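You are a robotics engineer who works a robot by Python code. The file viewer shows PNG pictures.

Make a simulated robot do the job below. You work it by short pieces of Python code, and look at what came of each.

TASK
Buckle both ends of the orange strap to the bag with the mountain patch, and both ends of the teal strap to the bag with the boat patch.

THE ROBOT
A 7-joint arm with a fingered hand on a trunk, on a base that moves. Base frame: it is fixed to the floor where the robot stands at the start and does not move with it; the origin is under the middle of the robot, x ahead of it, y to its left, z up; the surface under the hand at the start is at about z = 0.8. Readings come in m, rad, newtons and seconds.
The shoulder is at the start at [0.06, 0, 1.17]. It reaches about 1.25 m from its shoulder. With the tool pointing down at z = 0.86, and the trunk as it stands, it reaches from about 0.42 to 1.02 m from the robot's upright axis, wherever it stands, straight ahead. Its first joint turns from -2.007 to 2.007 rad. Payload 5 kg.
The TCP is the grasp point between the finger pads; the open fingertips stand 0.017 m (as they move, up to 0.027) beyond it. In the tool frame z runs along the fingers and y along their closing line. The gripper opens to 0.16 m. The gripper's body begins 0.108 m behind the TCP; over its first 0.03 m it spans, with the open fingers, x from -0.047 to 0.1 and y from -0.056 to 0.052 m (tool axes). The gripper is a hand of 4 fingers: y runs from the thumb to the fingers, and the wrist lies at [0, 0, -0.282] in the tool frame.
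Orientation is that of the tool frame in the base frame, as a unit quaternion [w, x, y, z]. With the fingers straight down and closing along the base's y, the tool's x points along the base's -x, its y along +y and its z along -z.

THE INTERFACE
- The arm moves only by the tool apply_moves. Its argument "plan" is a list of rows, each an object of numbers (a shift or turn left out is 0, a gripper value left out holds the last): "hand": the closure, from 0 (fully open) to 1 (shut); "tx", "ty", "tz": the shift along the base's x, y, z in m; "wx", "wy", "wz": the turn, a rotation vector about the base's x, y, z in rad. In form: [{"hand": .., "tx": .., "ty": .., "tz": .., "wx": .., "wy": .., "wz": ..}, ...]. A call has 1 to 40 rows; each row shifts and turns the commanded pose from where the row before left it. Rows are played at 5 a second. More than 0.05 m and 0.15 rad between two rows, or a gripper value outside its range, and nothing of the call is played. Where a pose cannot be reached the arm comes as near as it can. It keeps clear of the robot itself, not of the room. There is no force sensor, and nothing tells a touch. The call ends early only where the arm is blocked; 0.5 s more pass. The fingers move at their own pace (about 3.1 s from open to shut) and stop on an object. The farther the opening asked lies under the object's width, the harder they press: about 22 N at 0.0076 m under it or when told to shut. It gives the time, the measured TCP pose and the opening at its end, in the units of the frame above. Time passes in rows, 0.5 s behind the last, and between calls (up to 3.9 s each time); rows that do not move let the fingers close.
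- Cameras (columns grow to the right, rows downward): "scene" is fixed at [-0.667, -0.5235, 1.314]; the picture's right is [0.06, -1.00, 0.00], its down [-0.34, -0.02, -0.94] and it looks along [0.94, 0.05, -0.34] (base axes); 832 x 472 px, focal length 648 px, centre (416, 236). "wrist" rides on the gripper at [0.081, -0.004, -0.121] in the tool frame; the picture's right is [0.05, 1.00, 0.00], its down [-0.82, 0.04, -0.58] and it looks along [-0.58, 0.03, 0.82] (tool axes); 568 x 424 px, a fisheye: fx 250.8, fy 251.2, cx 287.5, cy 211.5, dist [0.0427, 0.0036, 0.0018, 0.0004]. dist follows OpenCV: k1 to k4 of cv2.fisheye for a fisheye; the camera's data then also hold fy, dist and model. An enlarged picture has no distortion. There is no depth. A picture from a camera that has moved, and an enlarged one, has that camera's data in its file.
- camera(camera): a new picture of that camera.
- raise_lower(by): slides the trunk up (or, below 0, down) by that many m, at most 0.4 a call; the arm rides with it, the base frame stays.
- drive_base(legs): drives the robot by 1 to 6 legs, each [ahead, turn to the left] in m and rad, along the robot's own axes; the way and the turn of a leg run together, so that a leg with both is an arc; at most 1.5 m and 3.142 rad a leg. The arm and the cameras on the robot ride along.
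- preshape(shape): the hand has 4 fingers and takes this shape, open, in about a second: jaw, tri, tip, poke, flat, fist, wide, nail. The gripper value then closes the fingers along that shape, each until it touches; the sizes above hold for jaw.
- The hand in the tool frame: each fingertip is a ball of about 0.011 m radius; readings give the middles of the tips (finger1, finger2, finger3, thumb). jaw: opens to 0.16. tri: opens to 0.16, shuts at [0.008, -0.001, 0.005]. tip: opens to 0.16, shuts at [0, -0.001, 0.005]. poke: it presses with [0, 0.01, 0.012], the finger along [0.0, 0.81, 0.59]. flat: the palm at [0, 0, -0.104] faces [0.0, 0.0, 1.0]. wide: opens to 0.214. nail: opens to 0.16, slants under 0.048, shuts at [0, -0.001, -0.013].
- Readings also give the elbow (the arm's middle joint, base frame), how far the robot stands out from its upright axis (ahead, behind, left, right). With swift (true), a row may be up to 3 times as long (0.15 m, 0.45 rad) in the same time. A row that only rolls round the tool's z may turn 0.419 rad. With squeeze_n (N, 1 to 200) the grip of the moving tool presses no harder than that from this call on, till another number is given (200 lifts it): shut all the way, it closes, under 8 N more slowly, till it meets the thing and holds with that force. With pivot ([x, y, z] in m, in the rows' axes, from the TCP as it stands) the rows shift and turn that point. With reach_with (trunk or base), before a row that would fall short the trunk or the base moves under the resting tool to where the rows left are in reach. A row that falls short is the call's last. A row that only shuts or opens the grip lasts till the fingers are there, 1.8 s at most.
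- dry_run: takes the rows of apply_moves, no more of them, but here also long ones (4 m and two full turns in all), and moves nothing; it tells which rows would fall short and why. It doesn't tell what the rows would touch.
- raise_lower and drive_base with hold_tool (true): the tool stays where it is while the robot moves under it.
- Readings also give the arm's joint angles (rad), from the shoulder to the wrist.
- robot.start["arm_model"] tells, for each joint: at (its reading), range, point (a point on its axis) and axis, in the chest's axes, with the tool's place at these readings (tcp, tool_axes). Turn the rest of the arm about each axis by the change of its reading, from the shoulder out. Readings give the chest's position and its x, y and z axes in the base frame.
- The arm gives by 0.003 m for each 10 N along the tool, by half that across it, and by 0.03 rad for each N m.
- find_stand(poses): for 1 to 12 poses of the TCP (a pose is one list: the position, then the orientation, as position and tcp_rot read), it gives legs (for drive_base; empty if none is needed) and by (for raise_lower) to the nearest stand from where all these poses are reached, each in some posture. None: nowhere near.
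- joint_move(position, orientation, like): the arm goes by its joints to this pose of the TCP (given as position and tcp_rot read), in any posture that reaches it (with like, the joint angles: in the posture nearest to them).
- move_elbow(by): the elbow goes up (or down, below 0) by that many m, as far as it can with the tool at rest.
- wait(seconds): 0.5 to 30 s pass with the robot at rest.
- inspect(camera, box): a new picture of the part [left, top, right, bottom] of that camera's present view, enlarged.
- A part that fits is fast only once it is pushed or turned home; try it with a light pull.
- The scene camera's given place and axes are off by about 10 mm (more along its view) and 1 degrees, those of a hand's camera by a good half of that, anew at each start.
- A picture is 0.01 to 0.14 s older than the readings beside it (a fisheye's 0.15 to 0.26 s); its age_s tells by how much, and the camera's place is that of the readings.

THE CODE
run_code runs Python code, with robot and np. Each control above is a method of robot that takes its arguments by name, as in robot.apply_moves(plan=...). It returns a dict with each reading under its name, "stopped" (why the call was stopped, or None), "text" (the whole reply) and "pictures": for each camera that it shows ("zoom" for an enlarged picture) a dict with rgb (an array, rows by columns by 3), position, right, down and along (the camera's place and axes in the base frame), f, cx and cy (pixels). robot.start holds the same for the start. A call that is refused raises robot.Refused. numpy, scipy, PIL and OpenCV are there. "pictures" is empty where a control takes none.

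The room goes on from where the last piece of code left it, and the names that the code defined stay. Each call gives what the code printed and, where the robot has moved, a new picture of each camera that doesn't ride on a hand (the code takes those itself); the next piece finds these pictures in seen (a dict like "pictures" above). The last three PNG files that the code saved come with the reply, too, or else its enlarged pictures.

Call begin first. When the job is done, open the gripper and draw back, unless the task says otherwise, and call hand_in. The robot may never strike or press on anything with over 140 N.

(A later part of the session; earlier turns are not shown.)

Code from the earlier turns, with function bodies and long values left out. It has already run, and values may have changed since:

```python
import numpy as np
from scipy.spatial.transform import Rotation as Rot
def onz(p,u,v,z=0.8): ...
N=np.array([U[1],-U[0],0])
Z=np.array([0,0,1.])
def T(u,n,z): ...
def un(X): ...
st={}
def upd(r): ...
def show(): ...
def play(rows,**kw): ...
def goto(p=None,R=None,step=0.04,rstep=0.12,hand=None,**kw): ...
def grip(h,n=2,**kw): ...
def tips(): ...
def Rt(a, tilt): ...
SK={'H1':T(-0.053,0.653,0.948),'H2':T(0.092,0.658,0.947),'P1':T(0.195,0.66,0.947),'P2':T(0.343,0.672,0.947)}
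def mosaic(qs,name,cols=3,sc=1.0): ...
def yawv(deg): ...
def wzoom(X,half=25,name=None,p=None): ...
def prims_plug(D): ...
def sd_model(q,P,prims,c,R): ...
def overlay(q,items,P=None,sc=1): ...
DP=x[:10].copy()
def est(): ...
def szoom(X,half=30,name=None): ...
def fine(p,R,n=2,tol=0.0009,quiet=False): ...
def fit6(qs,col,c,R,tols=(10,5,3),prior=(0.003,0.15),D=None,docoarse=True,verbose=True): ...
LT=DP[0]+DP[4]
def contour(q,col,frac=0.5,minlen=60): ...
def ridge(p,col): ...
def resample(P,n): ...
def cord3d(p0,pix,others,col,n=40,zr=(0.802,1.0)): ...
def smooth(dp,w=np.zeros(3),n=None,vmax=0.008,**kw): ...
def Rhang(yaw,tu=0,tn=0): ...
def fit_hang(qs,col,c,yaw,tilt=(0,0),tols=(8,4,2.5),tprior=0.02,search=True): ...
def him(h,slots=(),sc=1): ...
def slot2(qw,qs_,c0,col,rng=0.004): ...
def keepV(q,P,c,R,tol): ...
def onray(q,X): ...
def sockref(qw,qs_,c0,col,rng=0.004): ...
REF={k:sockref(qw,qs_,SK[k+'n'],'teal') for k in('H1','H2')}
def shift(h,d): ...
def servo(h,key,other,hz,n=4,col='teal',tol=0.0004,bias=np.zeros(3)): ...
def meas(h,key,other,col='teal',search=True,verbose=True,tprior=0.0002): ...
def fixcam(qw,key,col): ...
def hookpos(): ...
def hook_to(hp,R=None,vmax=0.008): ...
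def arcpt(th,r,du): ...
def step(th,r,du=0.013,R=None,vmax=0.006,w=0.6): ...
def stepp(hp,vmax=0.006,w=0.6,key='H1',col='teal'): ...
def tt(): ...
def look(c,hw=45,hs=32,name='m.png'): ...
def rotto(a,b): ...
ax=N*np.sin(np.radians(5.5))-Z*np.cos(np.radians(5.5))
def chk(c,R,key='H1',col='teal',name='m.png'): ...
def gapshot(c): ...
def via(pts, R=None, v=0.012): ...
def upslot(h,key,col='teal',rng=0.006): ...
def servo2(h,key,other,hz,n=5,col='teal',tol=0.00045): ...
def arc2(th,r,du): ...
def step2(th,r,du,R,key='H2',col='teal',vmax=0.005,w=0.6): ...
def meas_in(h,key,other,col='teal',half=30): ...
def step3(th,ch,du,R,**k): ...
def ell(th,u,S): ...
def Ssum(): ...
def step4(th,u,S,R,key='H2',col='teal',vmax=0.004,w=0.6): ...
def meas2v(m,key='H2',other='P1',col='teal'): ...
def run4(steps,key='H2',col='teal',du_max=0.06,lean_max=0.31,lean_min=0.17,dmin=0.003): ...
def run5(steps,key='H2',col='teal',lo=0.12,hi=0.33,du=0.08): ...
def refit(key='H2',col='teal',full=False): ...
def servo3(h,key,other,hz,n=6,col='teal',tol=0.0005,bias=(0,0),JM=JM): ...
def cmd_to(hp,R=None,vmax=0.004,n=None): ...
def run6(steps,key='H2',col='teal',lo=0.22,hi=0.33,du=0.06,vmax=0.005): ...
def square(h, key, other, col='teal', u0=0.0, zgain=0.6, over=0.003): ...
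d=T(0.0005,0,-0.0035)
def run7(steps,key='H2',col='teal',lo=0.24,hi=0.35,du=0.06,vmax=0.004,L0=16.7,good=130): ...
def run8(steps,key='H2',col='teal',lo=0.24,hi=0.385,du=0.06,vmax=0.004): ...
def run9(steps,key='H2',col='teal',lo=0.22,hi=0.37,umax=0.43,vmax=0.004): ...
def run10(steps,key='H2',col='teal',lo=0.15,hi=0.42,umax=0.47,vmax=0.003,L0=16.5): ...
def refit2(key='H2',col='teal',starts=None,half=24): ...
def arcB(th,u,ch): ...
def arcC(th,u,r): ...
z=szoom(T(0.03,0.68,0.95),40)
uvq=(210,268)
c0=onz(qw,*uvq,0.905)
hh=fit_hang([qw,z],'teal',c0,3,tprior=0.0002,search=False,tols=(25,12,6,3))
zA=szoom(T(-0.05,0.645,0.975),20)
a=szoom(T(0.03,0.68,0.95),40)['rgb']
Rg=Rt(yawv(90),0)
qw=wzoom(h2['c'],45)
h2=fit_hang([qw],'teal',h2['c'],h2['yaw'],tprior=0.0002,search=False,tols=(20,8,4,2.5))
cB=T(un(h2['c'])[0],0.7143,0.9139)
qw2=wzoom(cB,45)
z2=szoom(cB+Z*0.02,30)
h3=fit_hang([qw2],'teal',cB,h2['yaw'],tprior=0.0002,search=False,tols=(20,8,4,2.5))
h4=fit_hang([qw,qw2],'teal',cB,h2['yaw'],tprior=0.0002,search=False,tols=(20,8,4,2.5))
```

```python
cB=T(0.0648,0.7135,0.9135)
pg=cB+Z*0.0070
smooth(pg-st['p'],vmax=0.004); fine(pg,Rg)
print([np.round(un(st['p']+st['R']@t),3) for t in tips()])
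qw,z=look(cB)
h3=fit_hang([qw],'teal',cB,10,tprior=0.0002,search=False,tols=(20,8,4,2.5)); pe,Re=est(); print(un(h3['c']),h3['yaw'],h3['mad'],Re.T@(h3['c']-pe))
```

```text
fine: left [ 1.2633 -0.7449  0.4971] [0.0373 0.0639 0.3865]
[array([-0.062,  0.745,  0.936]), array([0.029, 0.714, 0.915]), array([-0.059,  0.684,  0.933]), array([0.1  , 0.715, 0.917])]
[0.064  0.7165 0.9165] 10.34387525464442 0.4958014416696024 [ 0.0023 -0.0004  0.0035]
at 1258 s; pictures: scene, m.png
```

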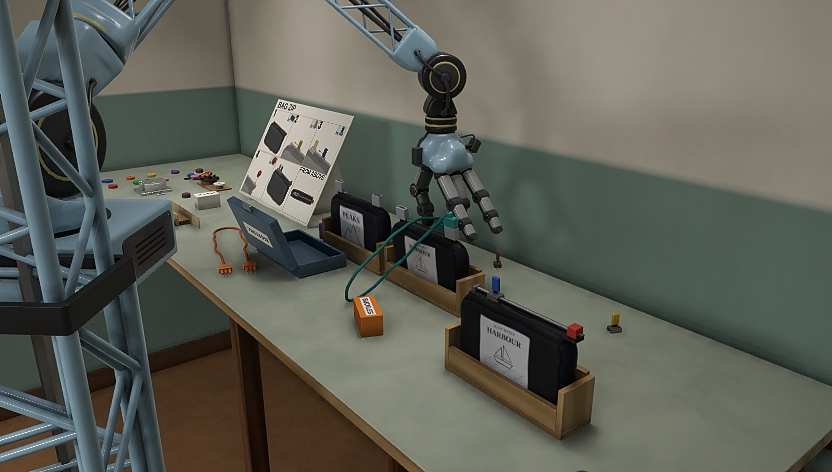

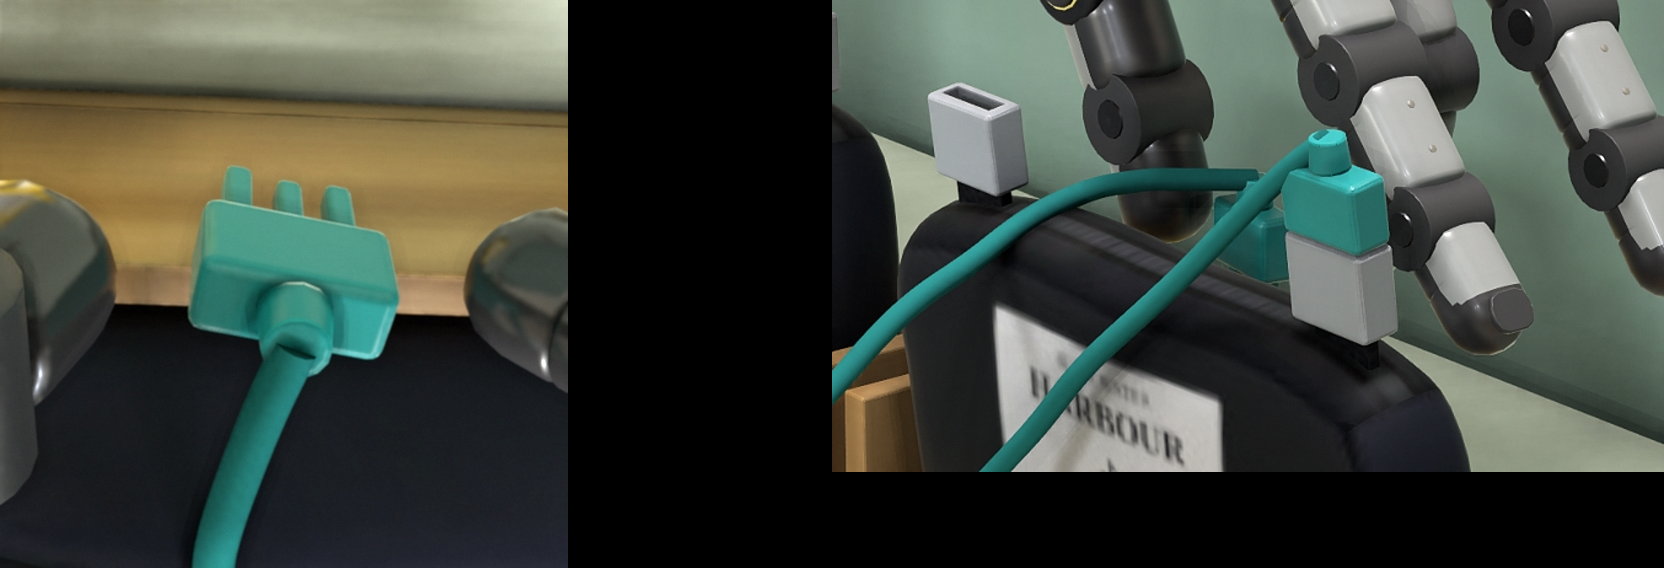

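```python
play([{'hand':h_} for h_ in np.linspace(0.73,0.82,6)],squeeze_n=7)
grip(1.0,2); 
qw,z=look(cB,name='m0.png'); show(); print(tips())
grip(1.0,2,squeeze_n=20)
qw,z=look(cB); show(); print(tips())
c5,R5,ims=fit6([qw],'teal',cB,Rhang(5),docoarse=False,prior=(0.001,0.1)); pe,Re=est()
print('in tool',Re.T@(c5-pe),'axis',Re.T@R5[:,0],'w',Re.T@R5[:,1])
```

```text
t 1262.2 pos [ 0.5251 -0.4895  0.9211] un [0.0627 0.7151 0.9211] w 0.0243 q [0.251, 0.846, -0.789, 1.77, 0.775, 0.867, 1.011] elb [0.4342, -0.1276, 1.4818]
[[ 0.0297  0.1097 -0.0026]
 [ 0.0002  0.0207  0.0063]
 [-0.03    0.1091 -0.003 ]
 [ 0.0003 -0.0252  0.0042]]
t 1263.0 pos [ 0.5251 -0.4895  0.9211] un [0.0627 0.7151 0.9211] w 0.0234 q [0.251, 0.846, -0.789, 1.77, 0.773, 0.867, 1.011] elb [0.4342, -0.1276, 1.4818]
[[ 0.0307  0.0943  0.0047]
 [-0.0003  0.0198  0.0057]
 [-0.0296  0.0947  0.004 ]
 [-0.0003 -0.0234  0.0033]]
fit6 n [227] mad 0.73
in tool [-0.0013  0.      0.0087] axis [ 0.0338 -0.0545  0.9979] w [ 0.0869 -0.9946 -0.0573]
at 1263 s; pictures: scene, m0.png, m.png
```

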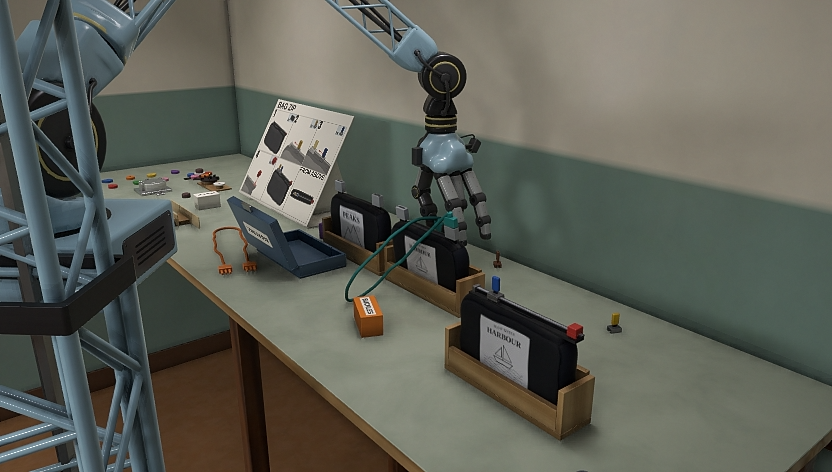

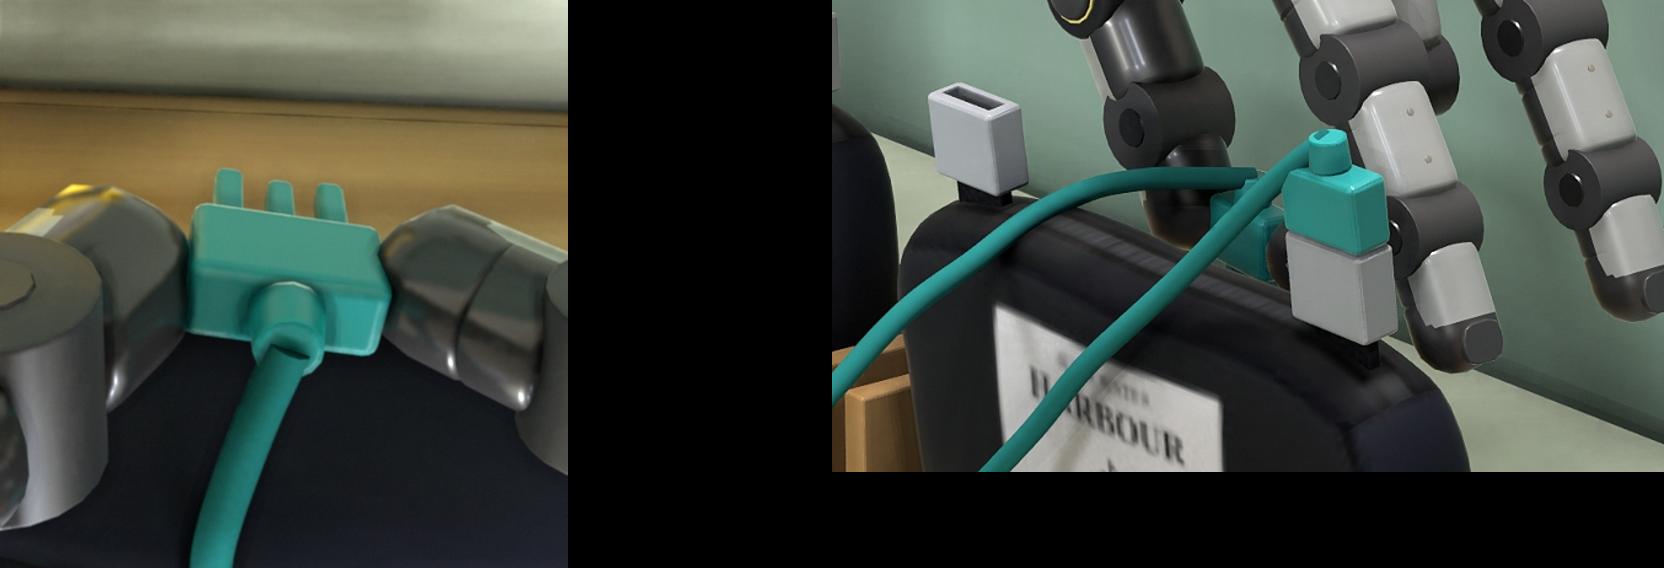

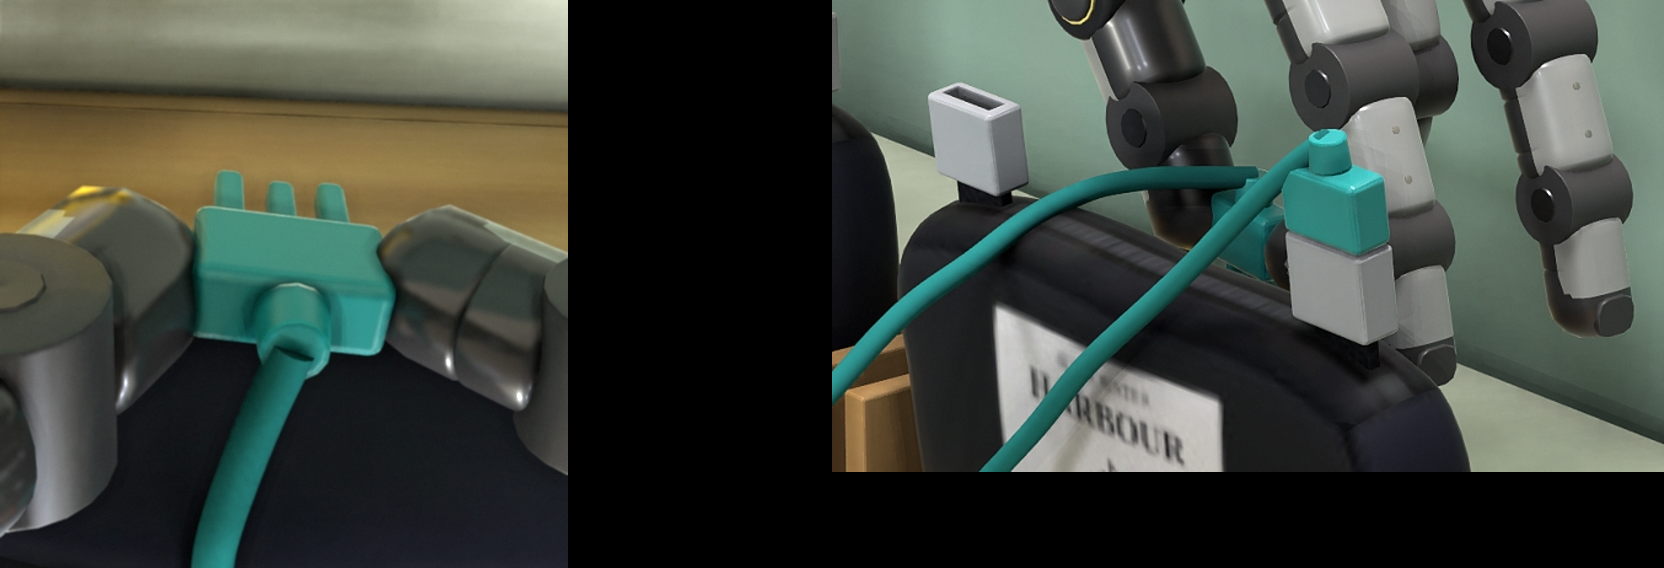

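```python
PT=dict(c=np.array([-0.0005,0,0.0075]),R=Re.T@R5,t=st['r']['time'],rate=0.0)
PIV=np.array([0,0,0.0047])
def pitchT(RT): return np.degrees(np.arctan2(RT[0,0],RT[2,0]))
def predT(t):
    Q=Rot.from_rotvec([0,np.radians(PT['rate']*(t-PT['t'])),0]).as_matrix(); return PIV+Q@(PT['c']-PIV),Q@PT['R']
def mp(key='H2',col='teal',search=(0,),pri=(0.0015,0.1),hw=42):
    t=st['r']['time']; cT,RT=predT(t); c=st['p']+st['R']@cT
    qw=wzoom(c+st['R']@RT[:,0]*0.008,hw); qs_=szoom(c-Z*0.012,24); t=max(t,qs_.get('time',t)) if isinstance(qs_.get('time',None),float) else t
    best=None
    if len(search)>1:
        Ps=[contour(q,col) for q in(qw,qs_)]; pr=prims_plug(DP)
        for a in search:
            Q=Rot.from_rotvec([0,np.radians(a),0]).as_matrix(); c_=st['p']+st['R']@(PIV+Q@(cT-PIV)); R_=st['R']@Q@RT
            sc=sum(np.mean(np.abs(sd_model(q,P[::3],pr,c_,R_))<4) for q,P in zip((qw,qs_),Ps))
            if best is None or sc>best[0]: best=(sc,c_,R_)
    else: best=(0,c,st['R']@RT)
    c_,R_,ims=fit6([qw,qs_],col,best[1],best[2],docoarse=False,prior=pri,tols=(9,4,2.5),verbose=False)
    cT2=st['R'].T@(c_-st['p']); RT2=st['R'].T@R_
    dt=t-PT['t']; rate=(pitchT(RT2)-pitchT(PT['R']))/dt if dt>0.5 else PT['rate']
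    PT.update(c=cT2,R=RT2,t=t); a=un(R_[:,0]); w=un(R_[:,1])
    d=un(c_+R_[:,0]*LT-REF[key])
    print('t %.1f tip %s lean n %.1f u %.1f yaw %.1f | tool c %s pitch %.1f rate %.2f'%(t,np.round(d*1000,1),-np.degrees(np.arctan2(a[1],-a[2])),-np.degrees(np.arctan2(a[0],-a[2])),np.degrees(np.arctan2(w[1],w[0])),np.round(cT2*1000,1),pitchT(RT2),rate))
    return dict(c=c_,R=R_,d=d,ims=ims,qs=[qw,qs_],rate=rate)
def place(tip,Rp,dur,n=None,vmax=0.006):
    cT,RT=predT(st['r']['time']+dur); Rh_=Rp@RT.T; p=tip-Rp[:,0]*LT-Rh_@cT
    return smooth(p-st['p'],Rot.from_matrix(Rh_@st['R'].T).as_rotvec(),n=n,vmax=vmax)
REF['H2']=T(0.0925,0.6455,0.9579)
Rp=Rhang(0,np.radians(-5.5),0)
smooth(Z*0.082+N*0.0,vmax=0.016)
place(REF['H2']+Z*0.012+N*0.012,Rhang(0,0,0),2,vmax=0.014); upd(robot.wait(seconds=0.5))
r1=mp(search=(0,4,8,12,16,20,25,30))
upd(robot.wait(seconds=1.5)); r2=mp(search=(0,3,6))
mosaic(r1['ims']+r2['ims'],'m.png',2)
```

```text
t 1267.8 tip [ 1.  12.3 12.5] lean n 1.4 u 1.3 yaw 0.6 | tool c [-0.1 -0.8  6. ] pitch 0.3 rate -0.33
t 1269.3 tip [ 1.1 12.3 12.5] lean n 1.5 u 1.4 yaw 0.6 | tool c [ 0.  -0.9  6. ] pitch 0.3 rate -0.06
at 1269 s; pictures: scene, m.png
```

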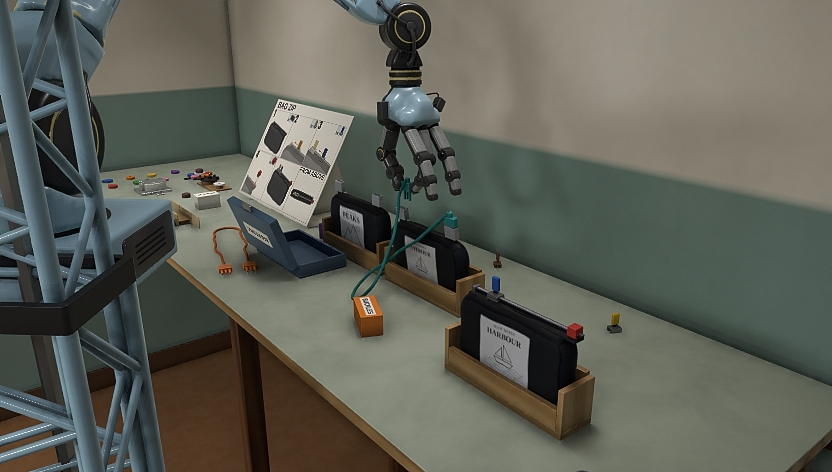

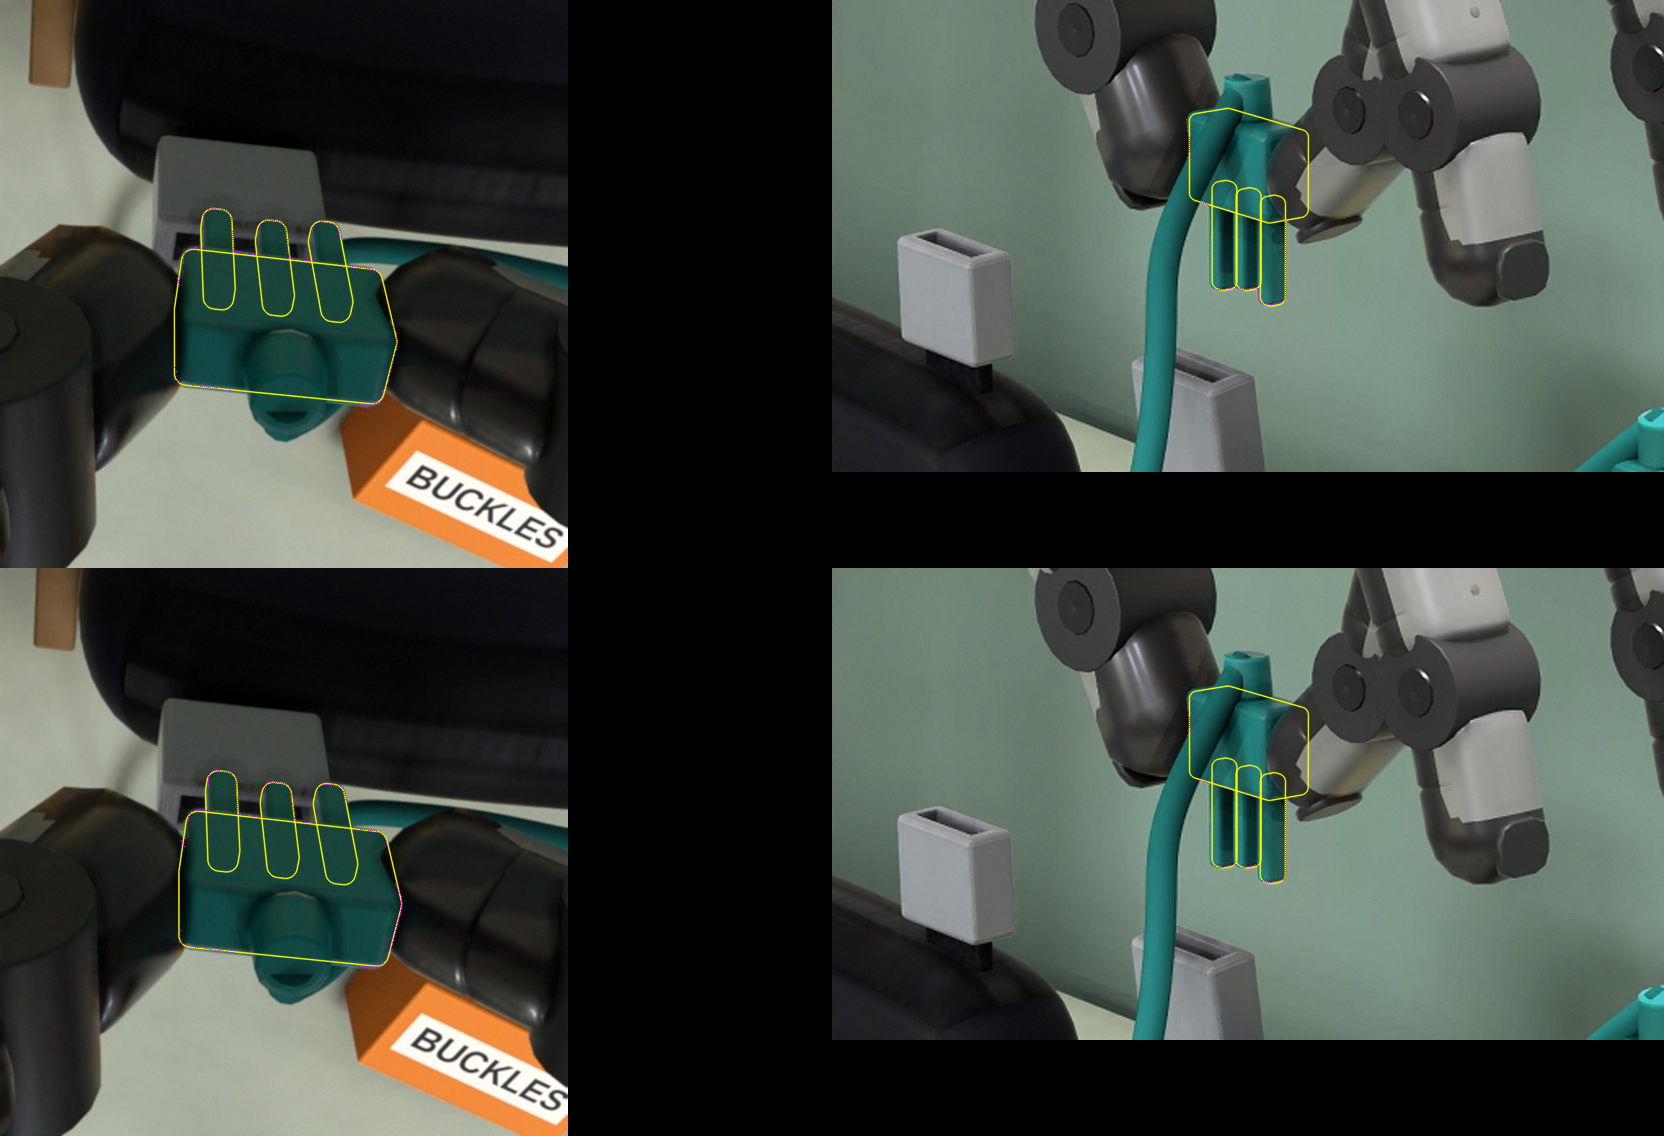

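```python
import inspect as _i
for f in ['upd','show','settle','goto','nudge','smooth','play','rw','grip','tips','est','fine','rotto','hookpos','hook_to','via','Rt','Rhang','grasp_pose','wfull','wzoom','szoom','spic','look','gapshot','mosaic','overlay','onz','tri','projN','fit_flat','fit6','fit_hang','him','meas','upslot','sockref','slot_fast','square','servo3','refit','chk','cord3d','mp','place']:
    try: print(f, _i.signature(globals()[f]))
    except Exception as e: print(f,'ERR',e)
print(REF, SK, PT, ax)
print(st.keys())
d,ims,qs=mp('H2','teal')
print(d)
mosaic(ims,'m.png',2)
```

```text
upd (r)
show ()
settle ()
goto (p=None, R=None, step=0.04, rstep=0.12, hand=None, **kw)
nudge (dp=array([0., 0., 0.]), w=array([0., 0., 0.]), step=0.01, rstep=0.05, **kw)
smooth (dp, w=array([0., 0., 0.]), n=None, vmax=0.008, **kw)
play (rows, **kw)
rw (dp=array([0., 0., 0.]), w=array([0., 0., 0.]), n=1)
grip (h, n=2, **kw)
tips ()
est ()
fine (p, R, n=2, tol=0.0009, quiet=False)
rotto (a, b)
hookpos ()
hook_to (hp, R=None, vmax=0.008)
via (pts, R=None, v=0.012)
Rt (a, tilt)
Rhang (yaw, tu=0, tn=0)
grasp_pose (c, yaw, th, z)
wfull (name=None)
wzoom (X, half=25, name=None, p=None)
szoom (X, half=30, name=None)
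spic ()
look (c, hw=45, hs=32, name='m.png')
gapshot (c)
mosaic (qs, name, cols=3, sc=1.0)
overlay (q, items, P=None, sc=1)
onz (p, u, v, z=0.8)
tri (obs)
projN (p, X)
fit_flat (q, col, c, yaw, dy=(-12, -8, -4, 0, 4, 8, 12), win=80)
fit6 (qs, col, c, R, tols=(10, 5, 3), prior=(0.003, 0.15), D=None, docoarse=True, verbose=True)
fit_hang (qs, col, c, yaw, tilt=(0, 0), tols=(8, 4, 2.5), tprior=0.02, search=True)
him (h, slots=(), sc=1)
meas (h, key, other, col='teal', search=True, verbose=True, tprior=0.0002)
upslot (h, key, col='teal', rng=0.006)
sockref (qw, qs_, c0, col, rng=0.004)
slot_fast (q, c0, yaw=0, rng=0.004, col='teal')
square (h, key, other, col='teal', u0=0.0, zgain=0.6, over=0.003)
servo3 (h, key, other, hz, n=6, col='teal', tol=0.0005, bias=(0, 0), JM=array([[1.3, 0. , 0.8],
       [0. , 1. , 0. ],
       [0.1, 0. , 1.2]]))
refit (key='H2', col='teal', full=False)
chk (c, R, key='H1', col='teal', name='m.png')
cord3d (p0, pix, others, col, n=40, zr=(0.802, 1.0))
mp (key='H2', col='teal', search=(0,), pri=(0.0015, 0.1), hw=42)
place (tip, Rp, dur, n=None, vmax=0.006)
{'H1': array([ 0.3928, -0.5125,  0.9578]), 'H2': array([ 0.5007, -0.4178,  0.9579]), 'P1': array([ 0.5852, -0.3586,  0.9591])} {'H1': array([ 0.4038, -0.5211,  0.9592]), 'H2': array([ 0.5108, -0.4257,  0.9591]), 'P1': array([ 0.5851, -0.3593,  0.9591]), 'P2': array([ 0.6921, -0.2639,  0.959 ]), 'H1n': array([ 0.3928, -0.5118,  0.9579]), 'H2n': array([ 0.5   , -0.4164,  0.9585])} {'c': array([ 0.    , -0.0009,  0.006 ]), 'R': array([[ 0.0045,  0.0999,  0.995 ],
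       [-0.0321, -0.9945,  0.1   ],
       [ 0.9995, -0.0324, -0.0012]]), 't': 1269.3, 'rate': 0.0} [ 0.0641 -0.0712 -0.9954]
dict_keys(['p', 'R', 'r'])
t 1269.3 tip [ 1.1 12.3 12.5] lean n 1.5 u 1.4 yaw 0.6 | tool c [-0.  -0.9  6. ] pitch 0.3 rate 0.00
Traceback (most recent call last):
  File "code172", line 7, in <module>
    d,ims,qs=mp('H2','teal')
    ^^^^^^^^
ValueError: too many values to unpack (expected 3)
at 1269 s; pictures: 1786_zoom.png, 1787_zoom.png
```

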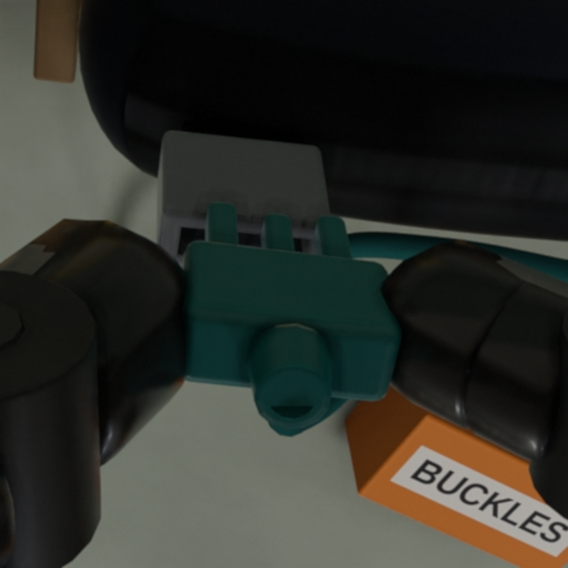

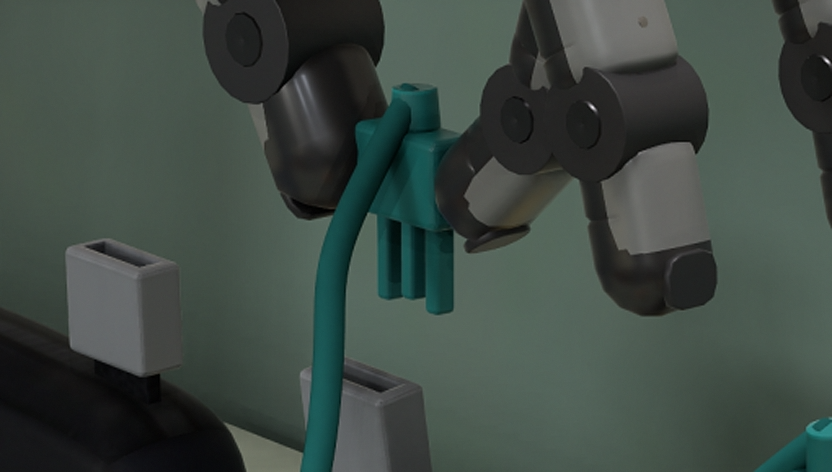

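```python
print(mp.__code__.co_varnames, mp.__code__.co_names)
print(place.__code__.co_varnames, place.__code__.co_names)
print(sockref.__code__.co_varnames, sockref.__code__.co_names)
RpH=Rhang(0,np.radians(-5.5),0)
print(np.round(RpH,3))
place(REF['H2']+np.array([0,0,0.004]),RpH,2.0)
robot.wait(seconds=0.6)
r_=mp('H2','teal')
print(len(r_),[type(x) for x in r_])
```

```text
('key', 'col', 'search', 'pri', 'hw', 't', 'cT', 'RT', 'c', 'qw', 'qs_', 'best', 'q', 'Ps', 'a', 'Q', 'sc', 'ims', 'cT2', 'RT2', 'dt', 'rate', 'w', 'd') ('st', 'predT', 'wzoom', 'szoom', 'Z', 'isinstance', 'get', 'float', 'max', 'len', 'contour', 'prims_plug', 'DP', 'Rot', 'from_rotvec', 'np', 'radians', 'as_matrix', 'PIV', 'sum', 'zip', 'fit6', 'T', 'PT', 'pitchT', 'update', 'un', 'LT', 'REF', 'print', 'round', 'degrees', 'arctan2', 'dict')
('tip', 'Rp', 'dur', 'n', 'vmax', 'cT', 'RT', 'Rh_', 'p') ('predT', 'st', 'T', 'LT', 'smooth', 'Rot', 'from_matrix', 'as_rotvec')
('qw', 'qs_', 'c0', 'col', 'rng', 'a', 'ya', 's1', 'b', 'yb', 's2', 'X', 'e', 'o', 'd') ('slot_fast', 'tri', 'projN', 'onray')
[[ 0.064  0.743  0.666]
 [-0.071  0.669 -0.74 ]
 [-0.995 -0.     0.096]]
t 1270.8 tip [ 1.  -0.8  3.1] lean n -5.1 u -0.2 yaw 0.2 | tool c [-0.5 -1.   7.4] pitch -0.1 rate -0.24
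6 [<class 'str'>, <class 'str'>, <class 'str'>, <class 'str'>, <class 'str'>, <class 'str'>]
at 1271 s; pictures: scene, 1791_zoom.png, 1792_zoom.png
```

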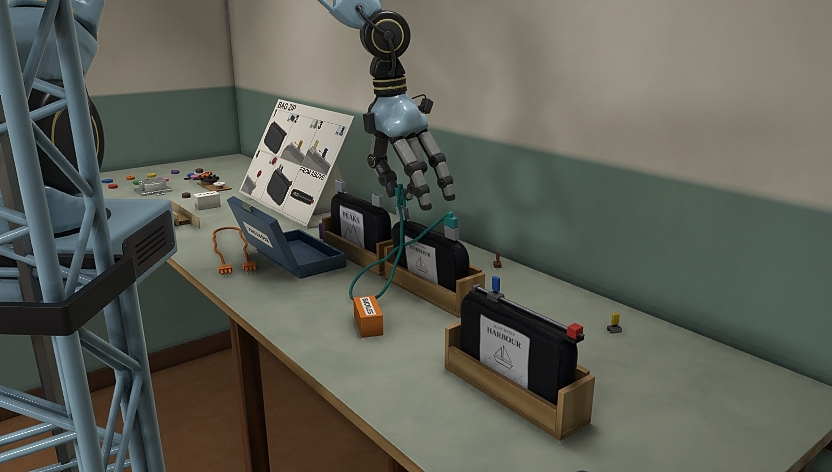

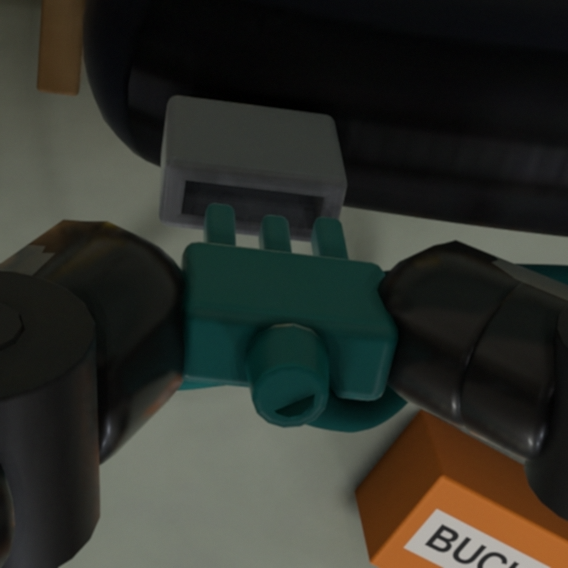

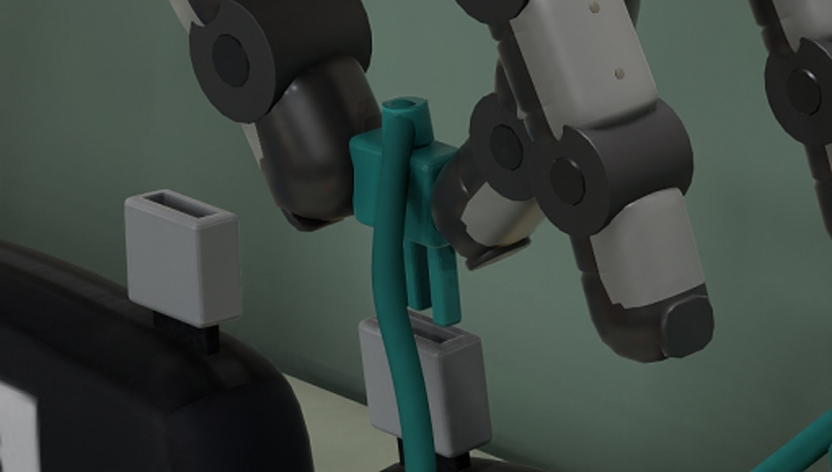

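```python
print(r_.keys())
qs=r_['qs']
o=sockref(qs[0],qs[1],REF['H2'],'teal')
print(o)
print({k:(v if k not in('ims','qs') else None) for k,v in r_.items()})
mosaic(r_['ims'],'m.png',2)
```

```text
dict_keys(['c', 'R', 'd', 'ims', 'qs', 'rate'])
[ 0.5034 -0.4152  0.9577]
{'c': array([ 0.4993, -0.4149,  0.9872]), 'R': array([[ 0.0615,  0.746 ,  0.6631],
       [-0.0635,  0.666 , -0.7433],
       [-0.9961,  0.0036,  0.0884]]), 'd': array([ 0.001 , -0.0008,  0.0031]), 'ims': None, 'qs': None, 'rate': np.float64(-0.2353741553093942)}
at 1271 s; pictures: m.png
```

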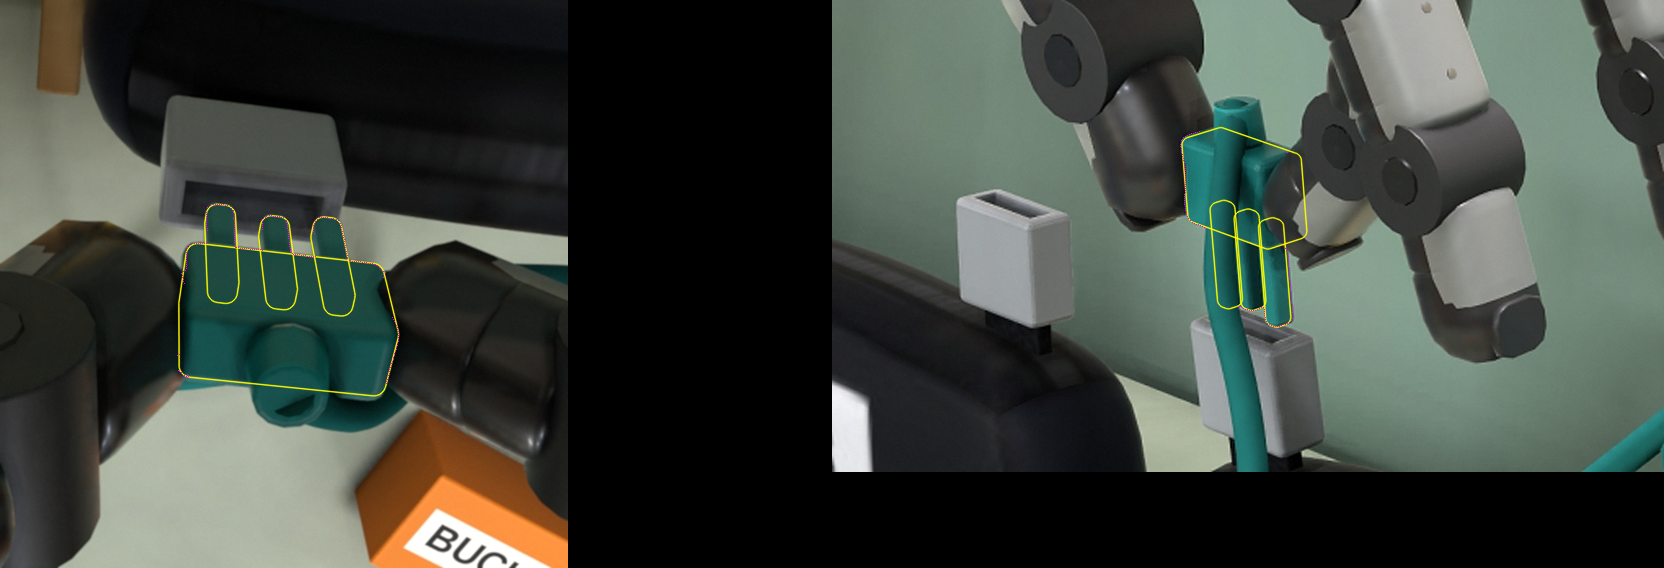

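```python
REF['H2']=np.array(o)
place(REF['H2']+np.array([0,0,0.002]),RpH,1.0)
robot.wait(seconds=0.6)
r_=mp('H2','teal')
o=sockref(r_['qs'][0],r_['qs'][1],REF['H2'],'teal'); print(np.round(np.array(un(o))-np.array(un(REF['H2'])),4))
mosaic(r_['ims'],'m.png',2)
```

```text
t 1272.6 tip [-0.8  0.5  2.8] lean n -5.5 u 0.2 yaw -0.2 | tool c [-0.3 -0.9  6.9] pitch 0.0 rate 0.06
[-0.0007 -0.0003  0.0002]
at 1273 s; pictures: scene, m.png
```

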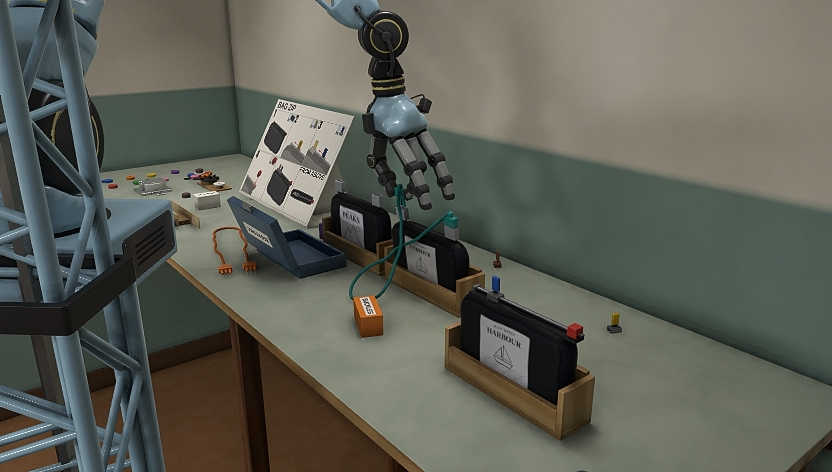

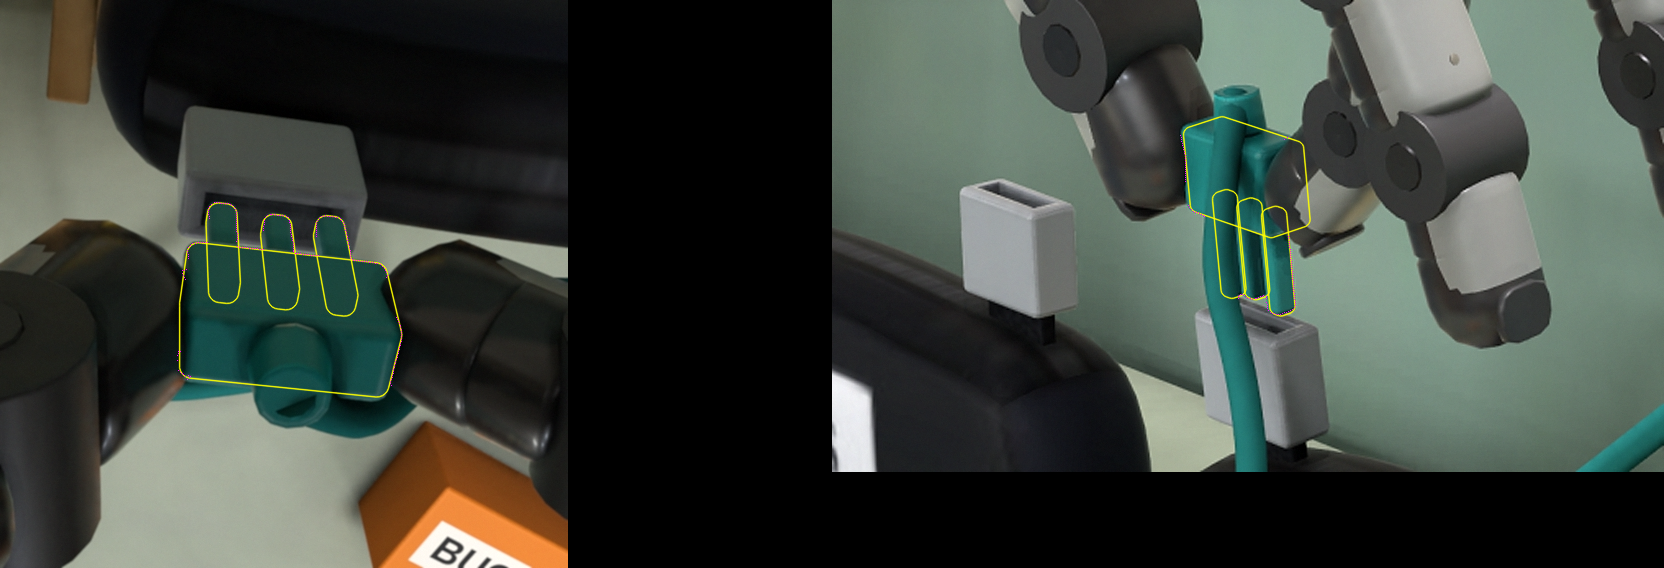

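```python
REF['H2']=np.array(o)
smooth(-Z*0.0025-N*0.0008,n=3)
robot.wait(seconds=0.5)
r_=mp('H2','teal'); ims=list(r_['ims'])
print(np.round(un(st['p']),4))
mosaic(ims,'m.png',2)
```

```text
t 1273.9 tip [ 0.3 -1.1  0.3] lean n -5.3 u 0.2 yaw 0.1 | tool c [-0.1 -1.   6.6] pitch -0.2 rate -0.17
[0.0953 0.6411 0.991 ]
at 1274 s; pictures: scene, m.png
```

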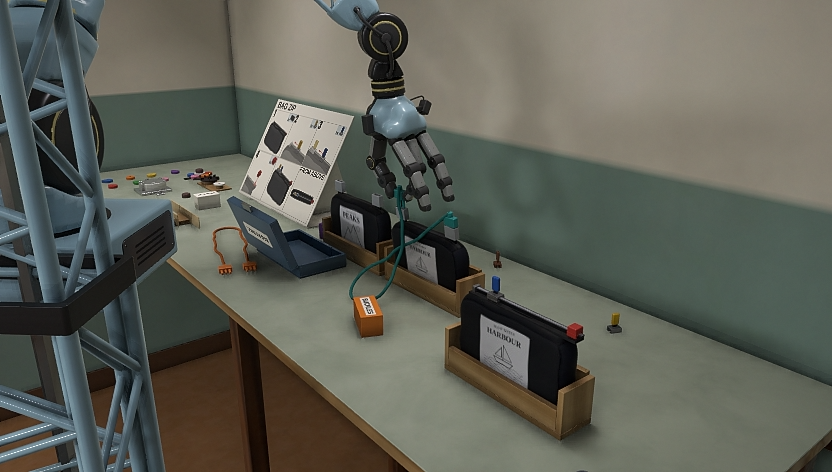

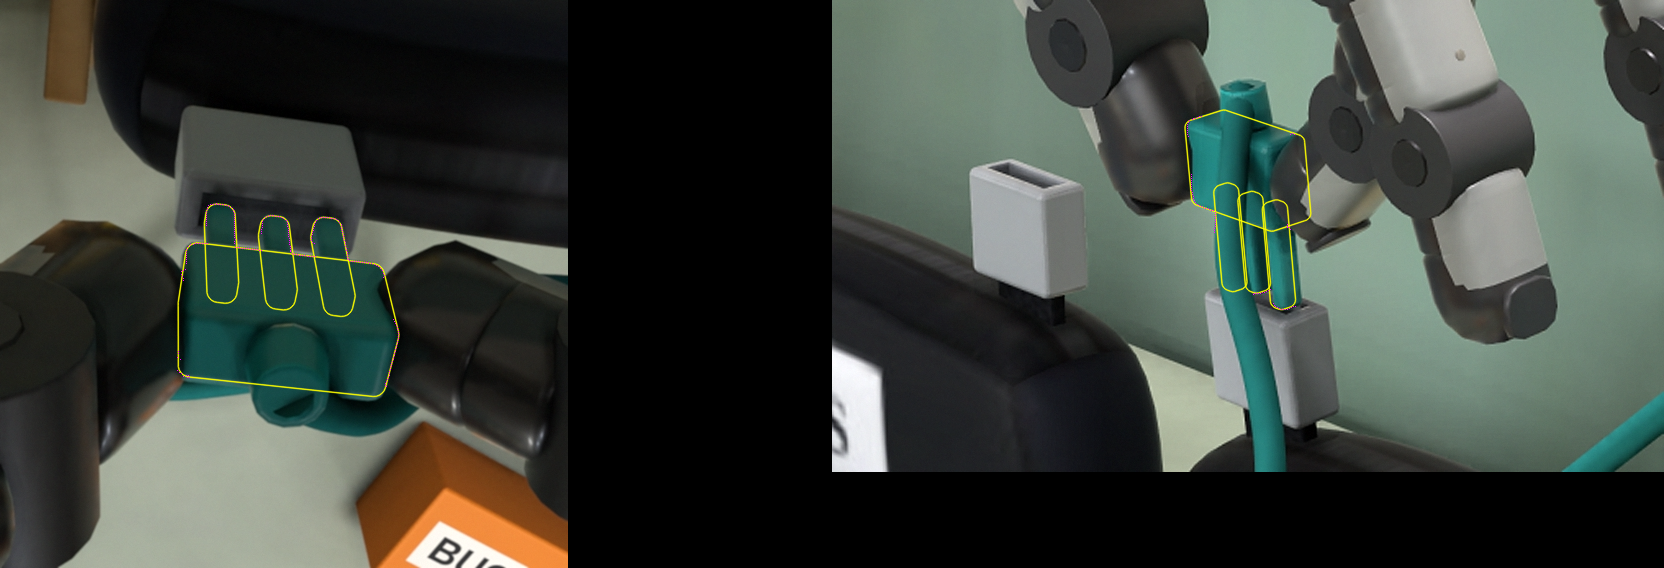

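```python
smooth(ax*0.003,n=3)
robot.wait(seconds=0.5)
r_=mp('H2','teal'); ims=list(r_['ims'])
print(np.round(un(st['p']),4), np.round(un(est()[0]) if isinstance(est(),tuple) else un(est()),4))
mosaic(ims,'m.png',2)
```

```text
t 1275.3 tip [-0.6 -0.3 -2.9] lean n -6.3 u 0.1 yaw -1.7 | tool c [-0.6 -1.8  6.6] pitch 0.8 rate 0.73
[0.0936 0.6421 0.9879] [0.0947 0.6408 0.9875]
at 1276 s; pictures: scene, m.png
```

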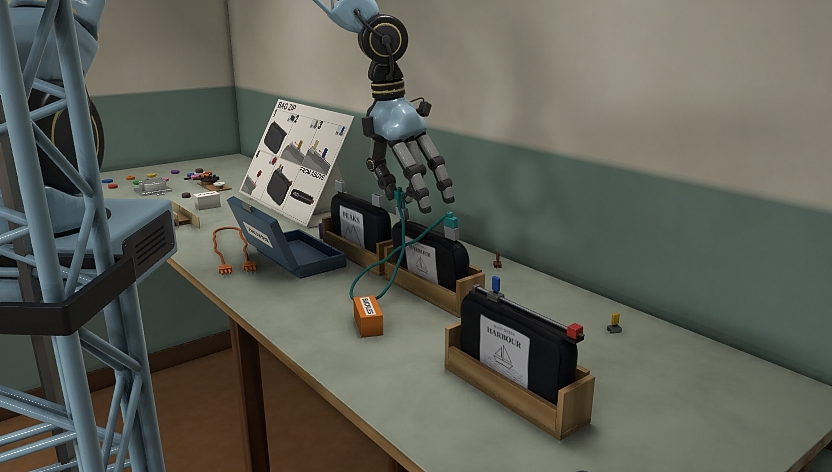

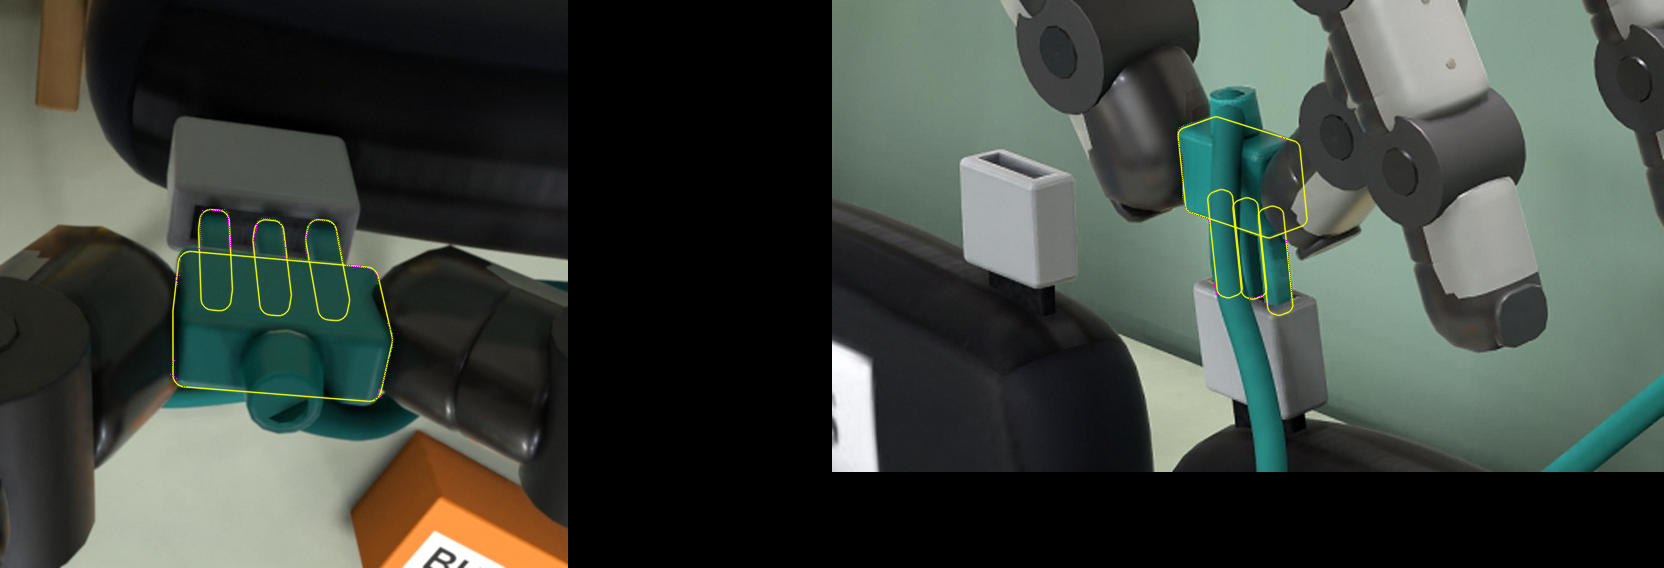

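```python
PT['rate']=0
grip(1.0,1,squeeze_n=22)
ims=[]
for i in range(3):
    smooth(ax*0.004,n=4)
    robot.wait(seconds=0.5)
    print(np.round(un(st['p']),4), np.round(un(est()[0]) if isinstance(est(),tuple) else un(est()),4), st['r'].get('opening'))
    ims.append(szoom(REF['H2']+Z*0.008,30))
ims.append(wzoom(REF['H2']+Z*0.008,42))
mosaic(ims,'m.png',2)
```

```text
[0.0941 0.6422 0.9841] [0.0948 0.6412 0.984 ] None
[0.0943 0.6429 0.9812] [0.0952 0.6421 0.9802] None
[0.094  0.6431 0.979 ] [0.0949 0.6422 0.9785] None
at 1281 s; pictures: scene, m.png
```

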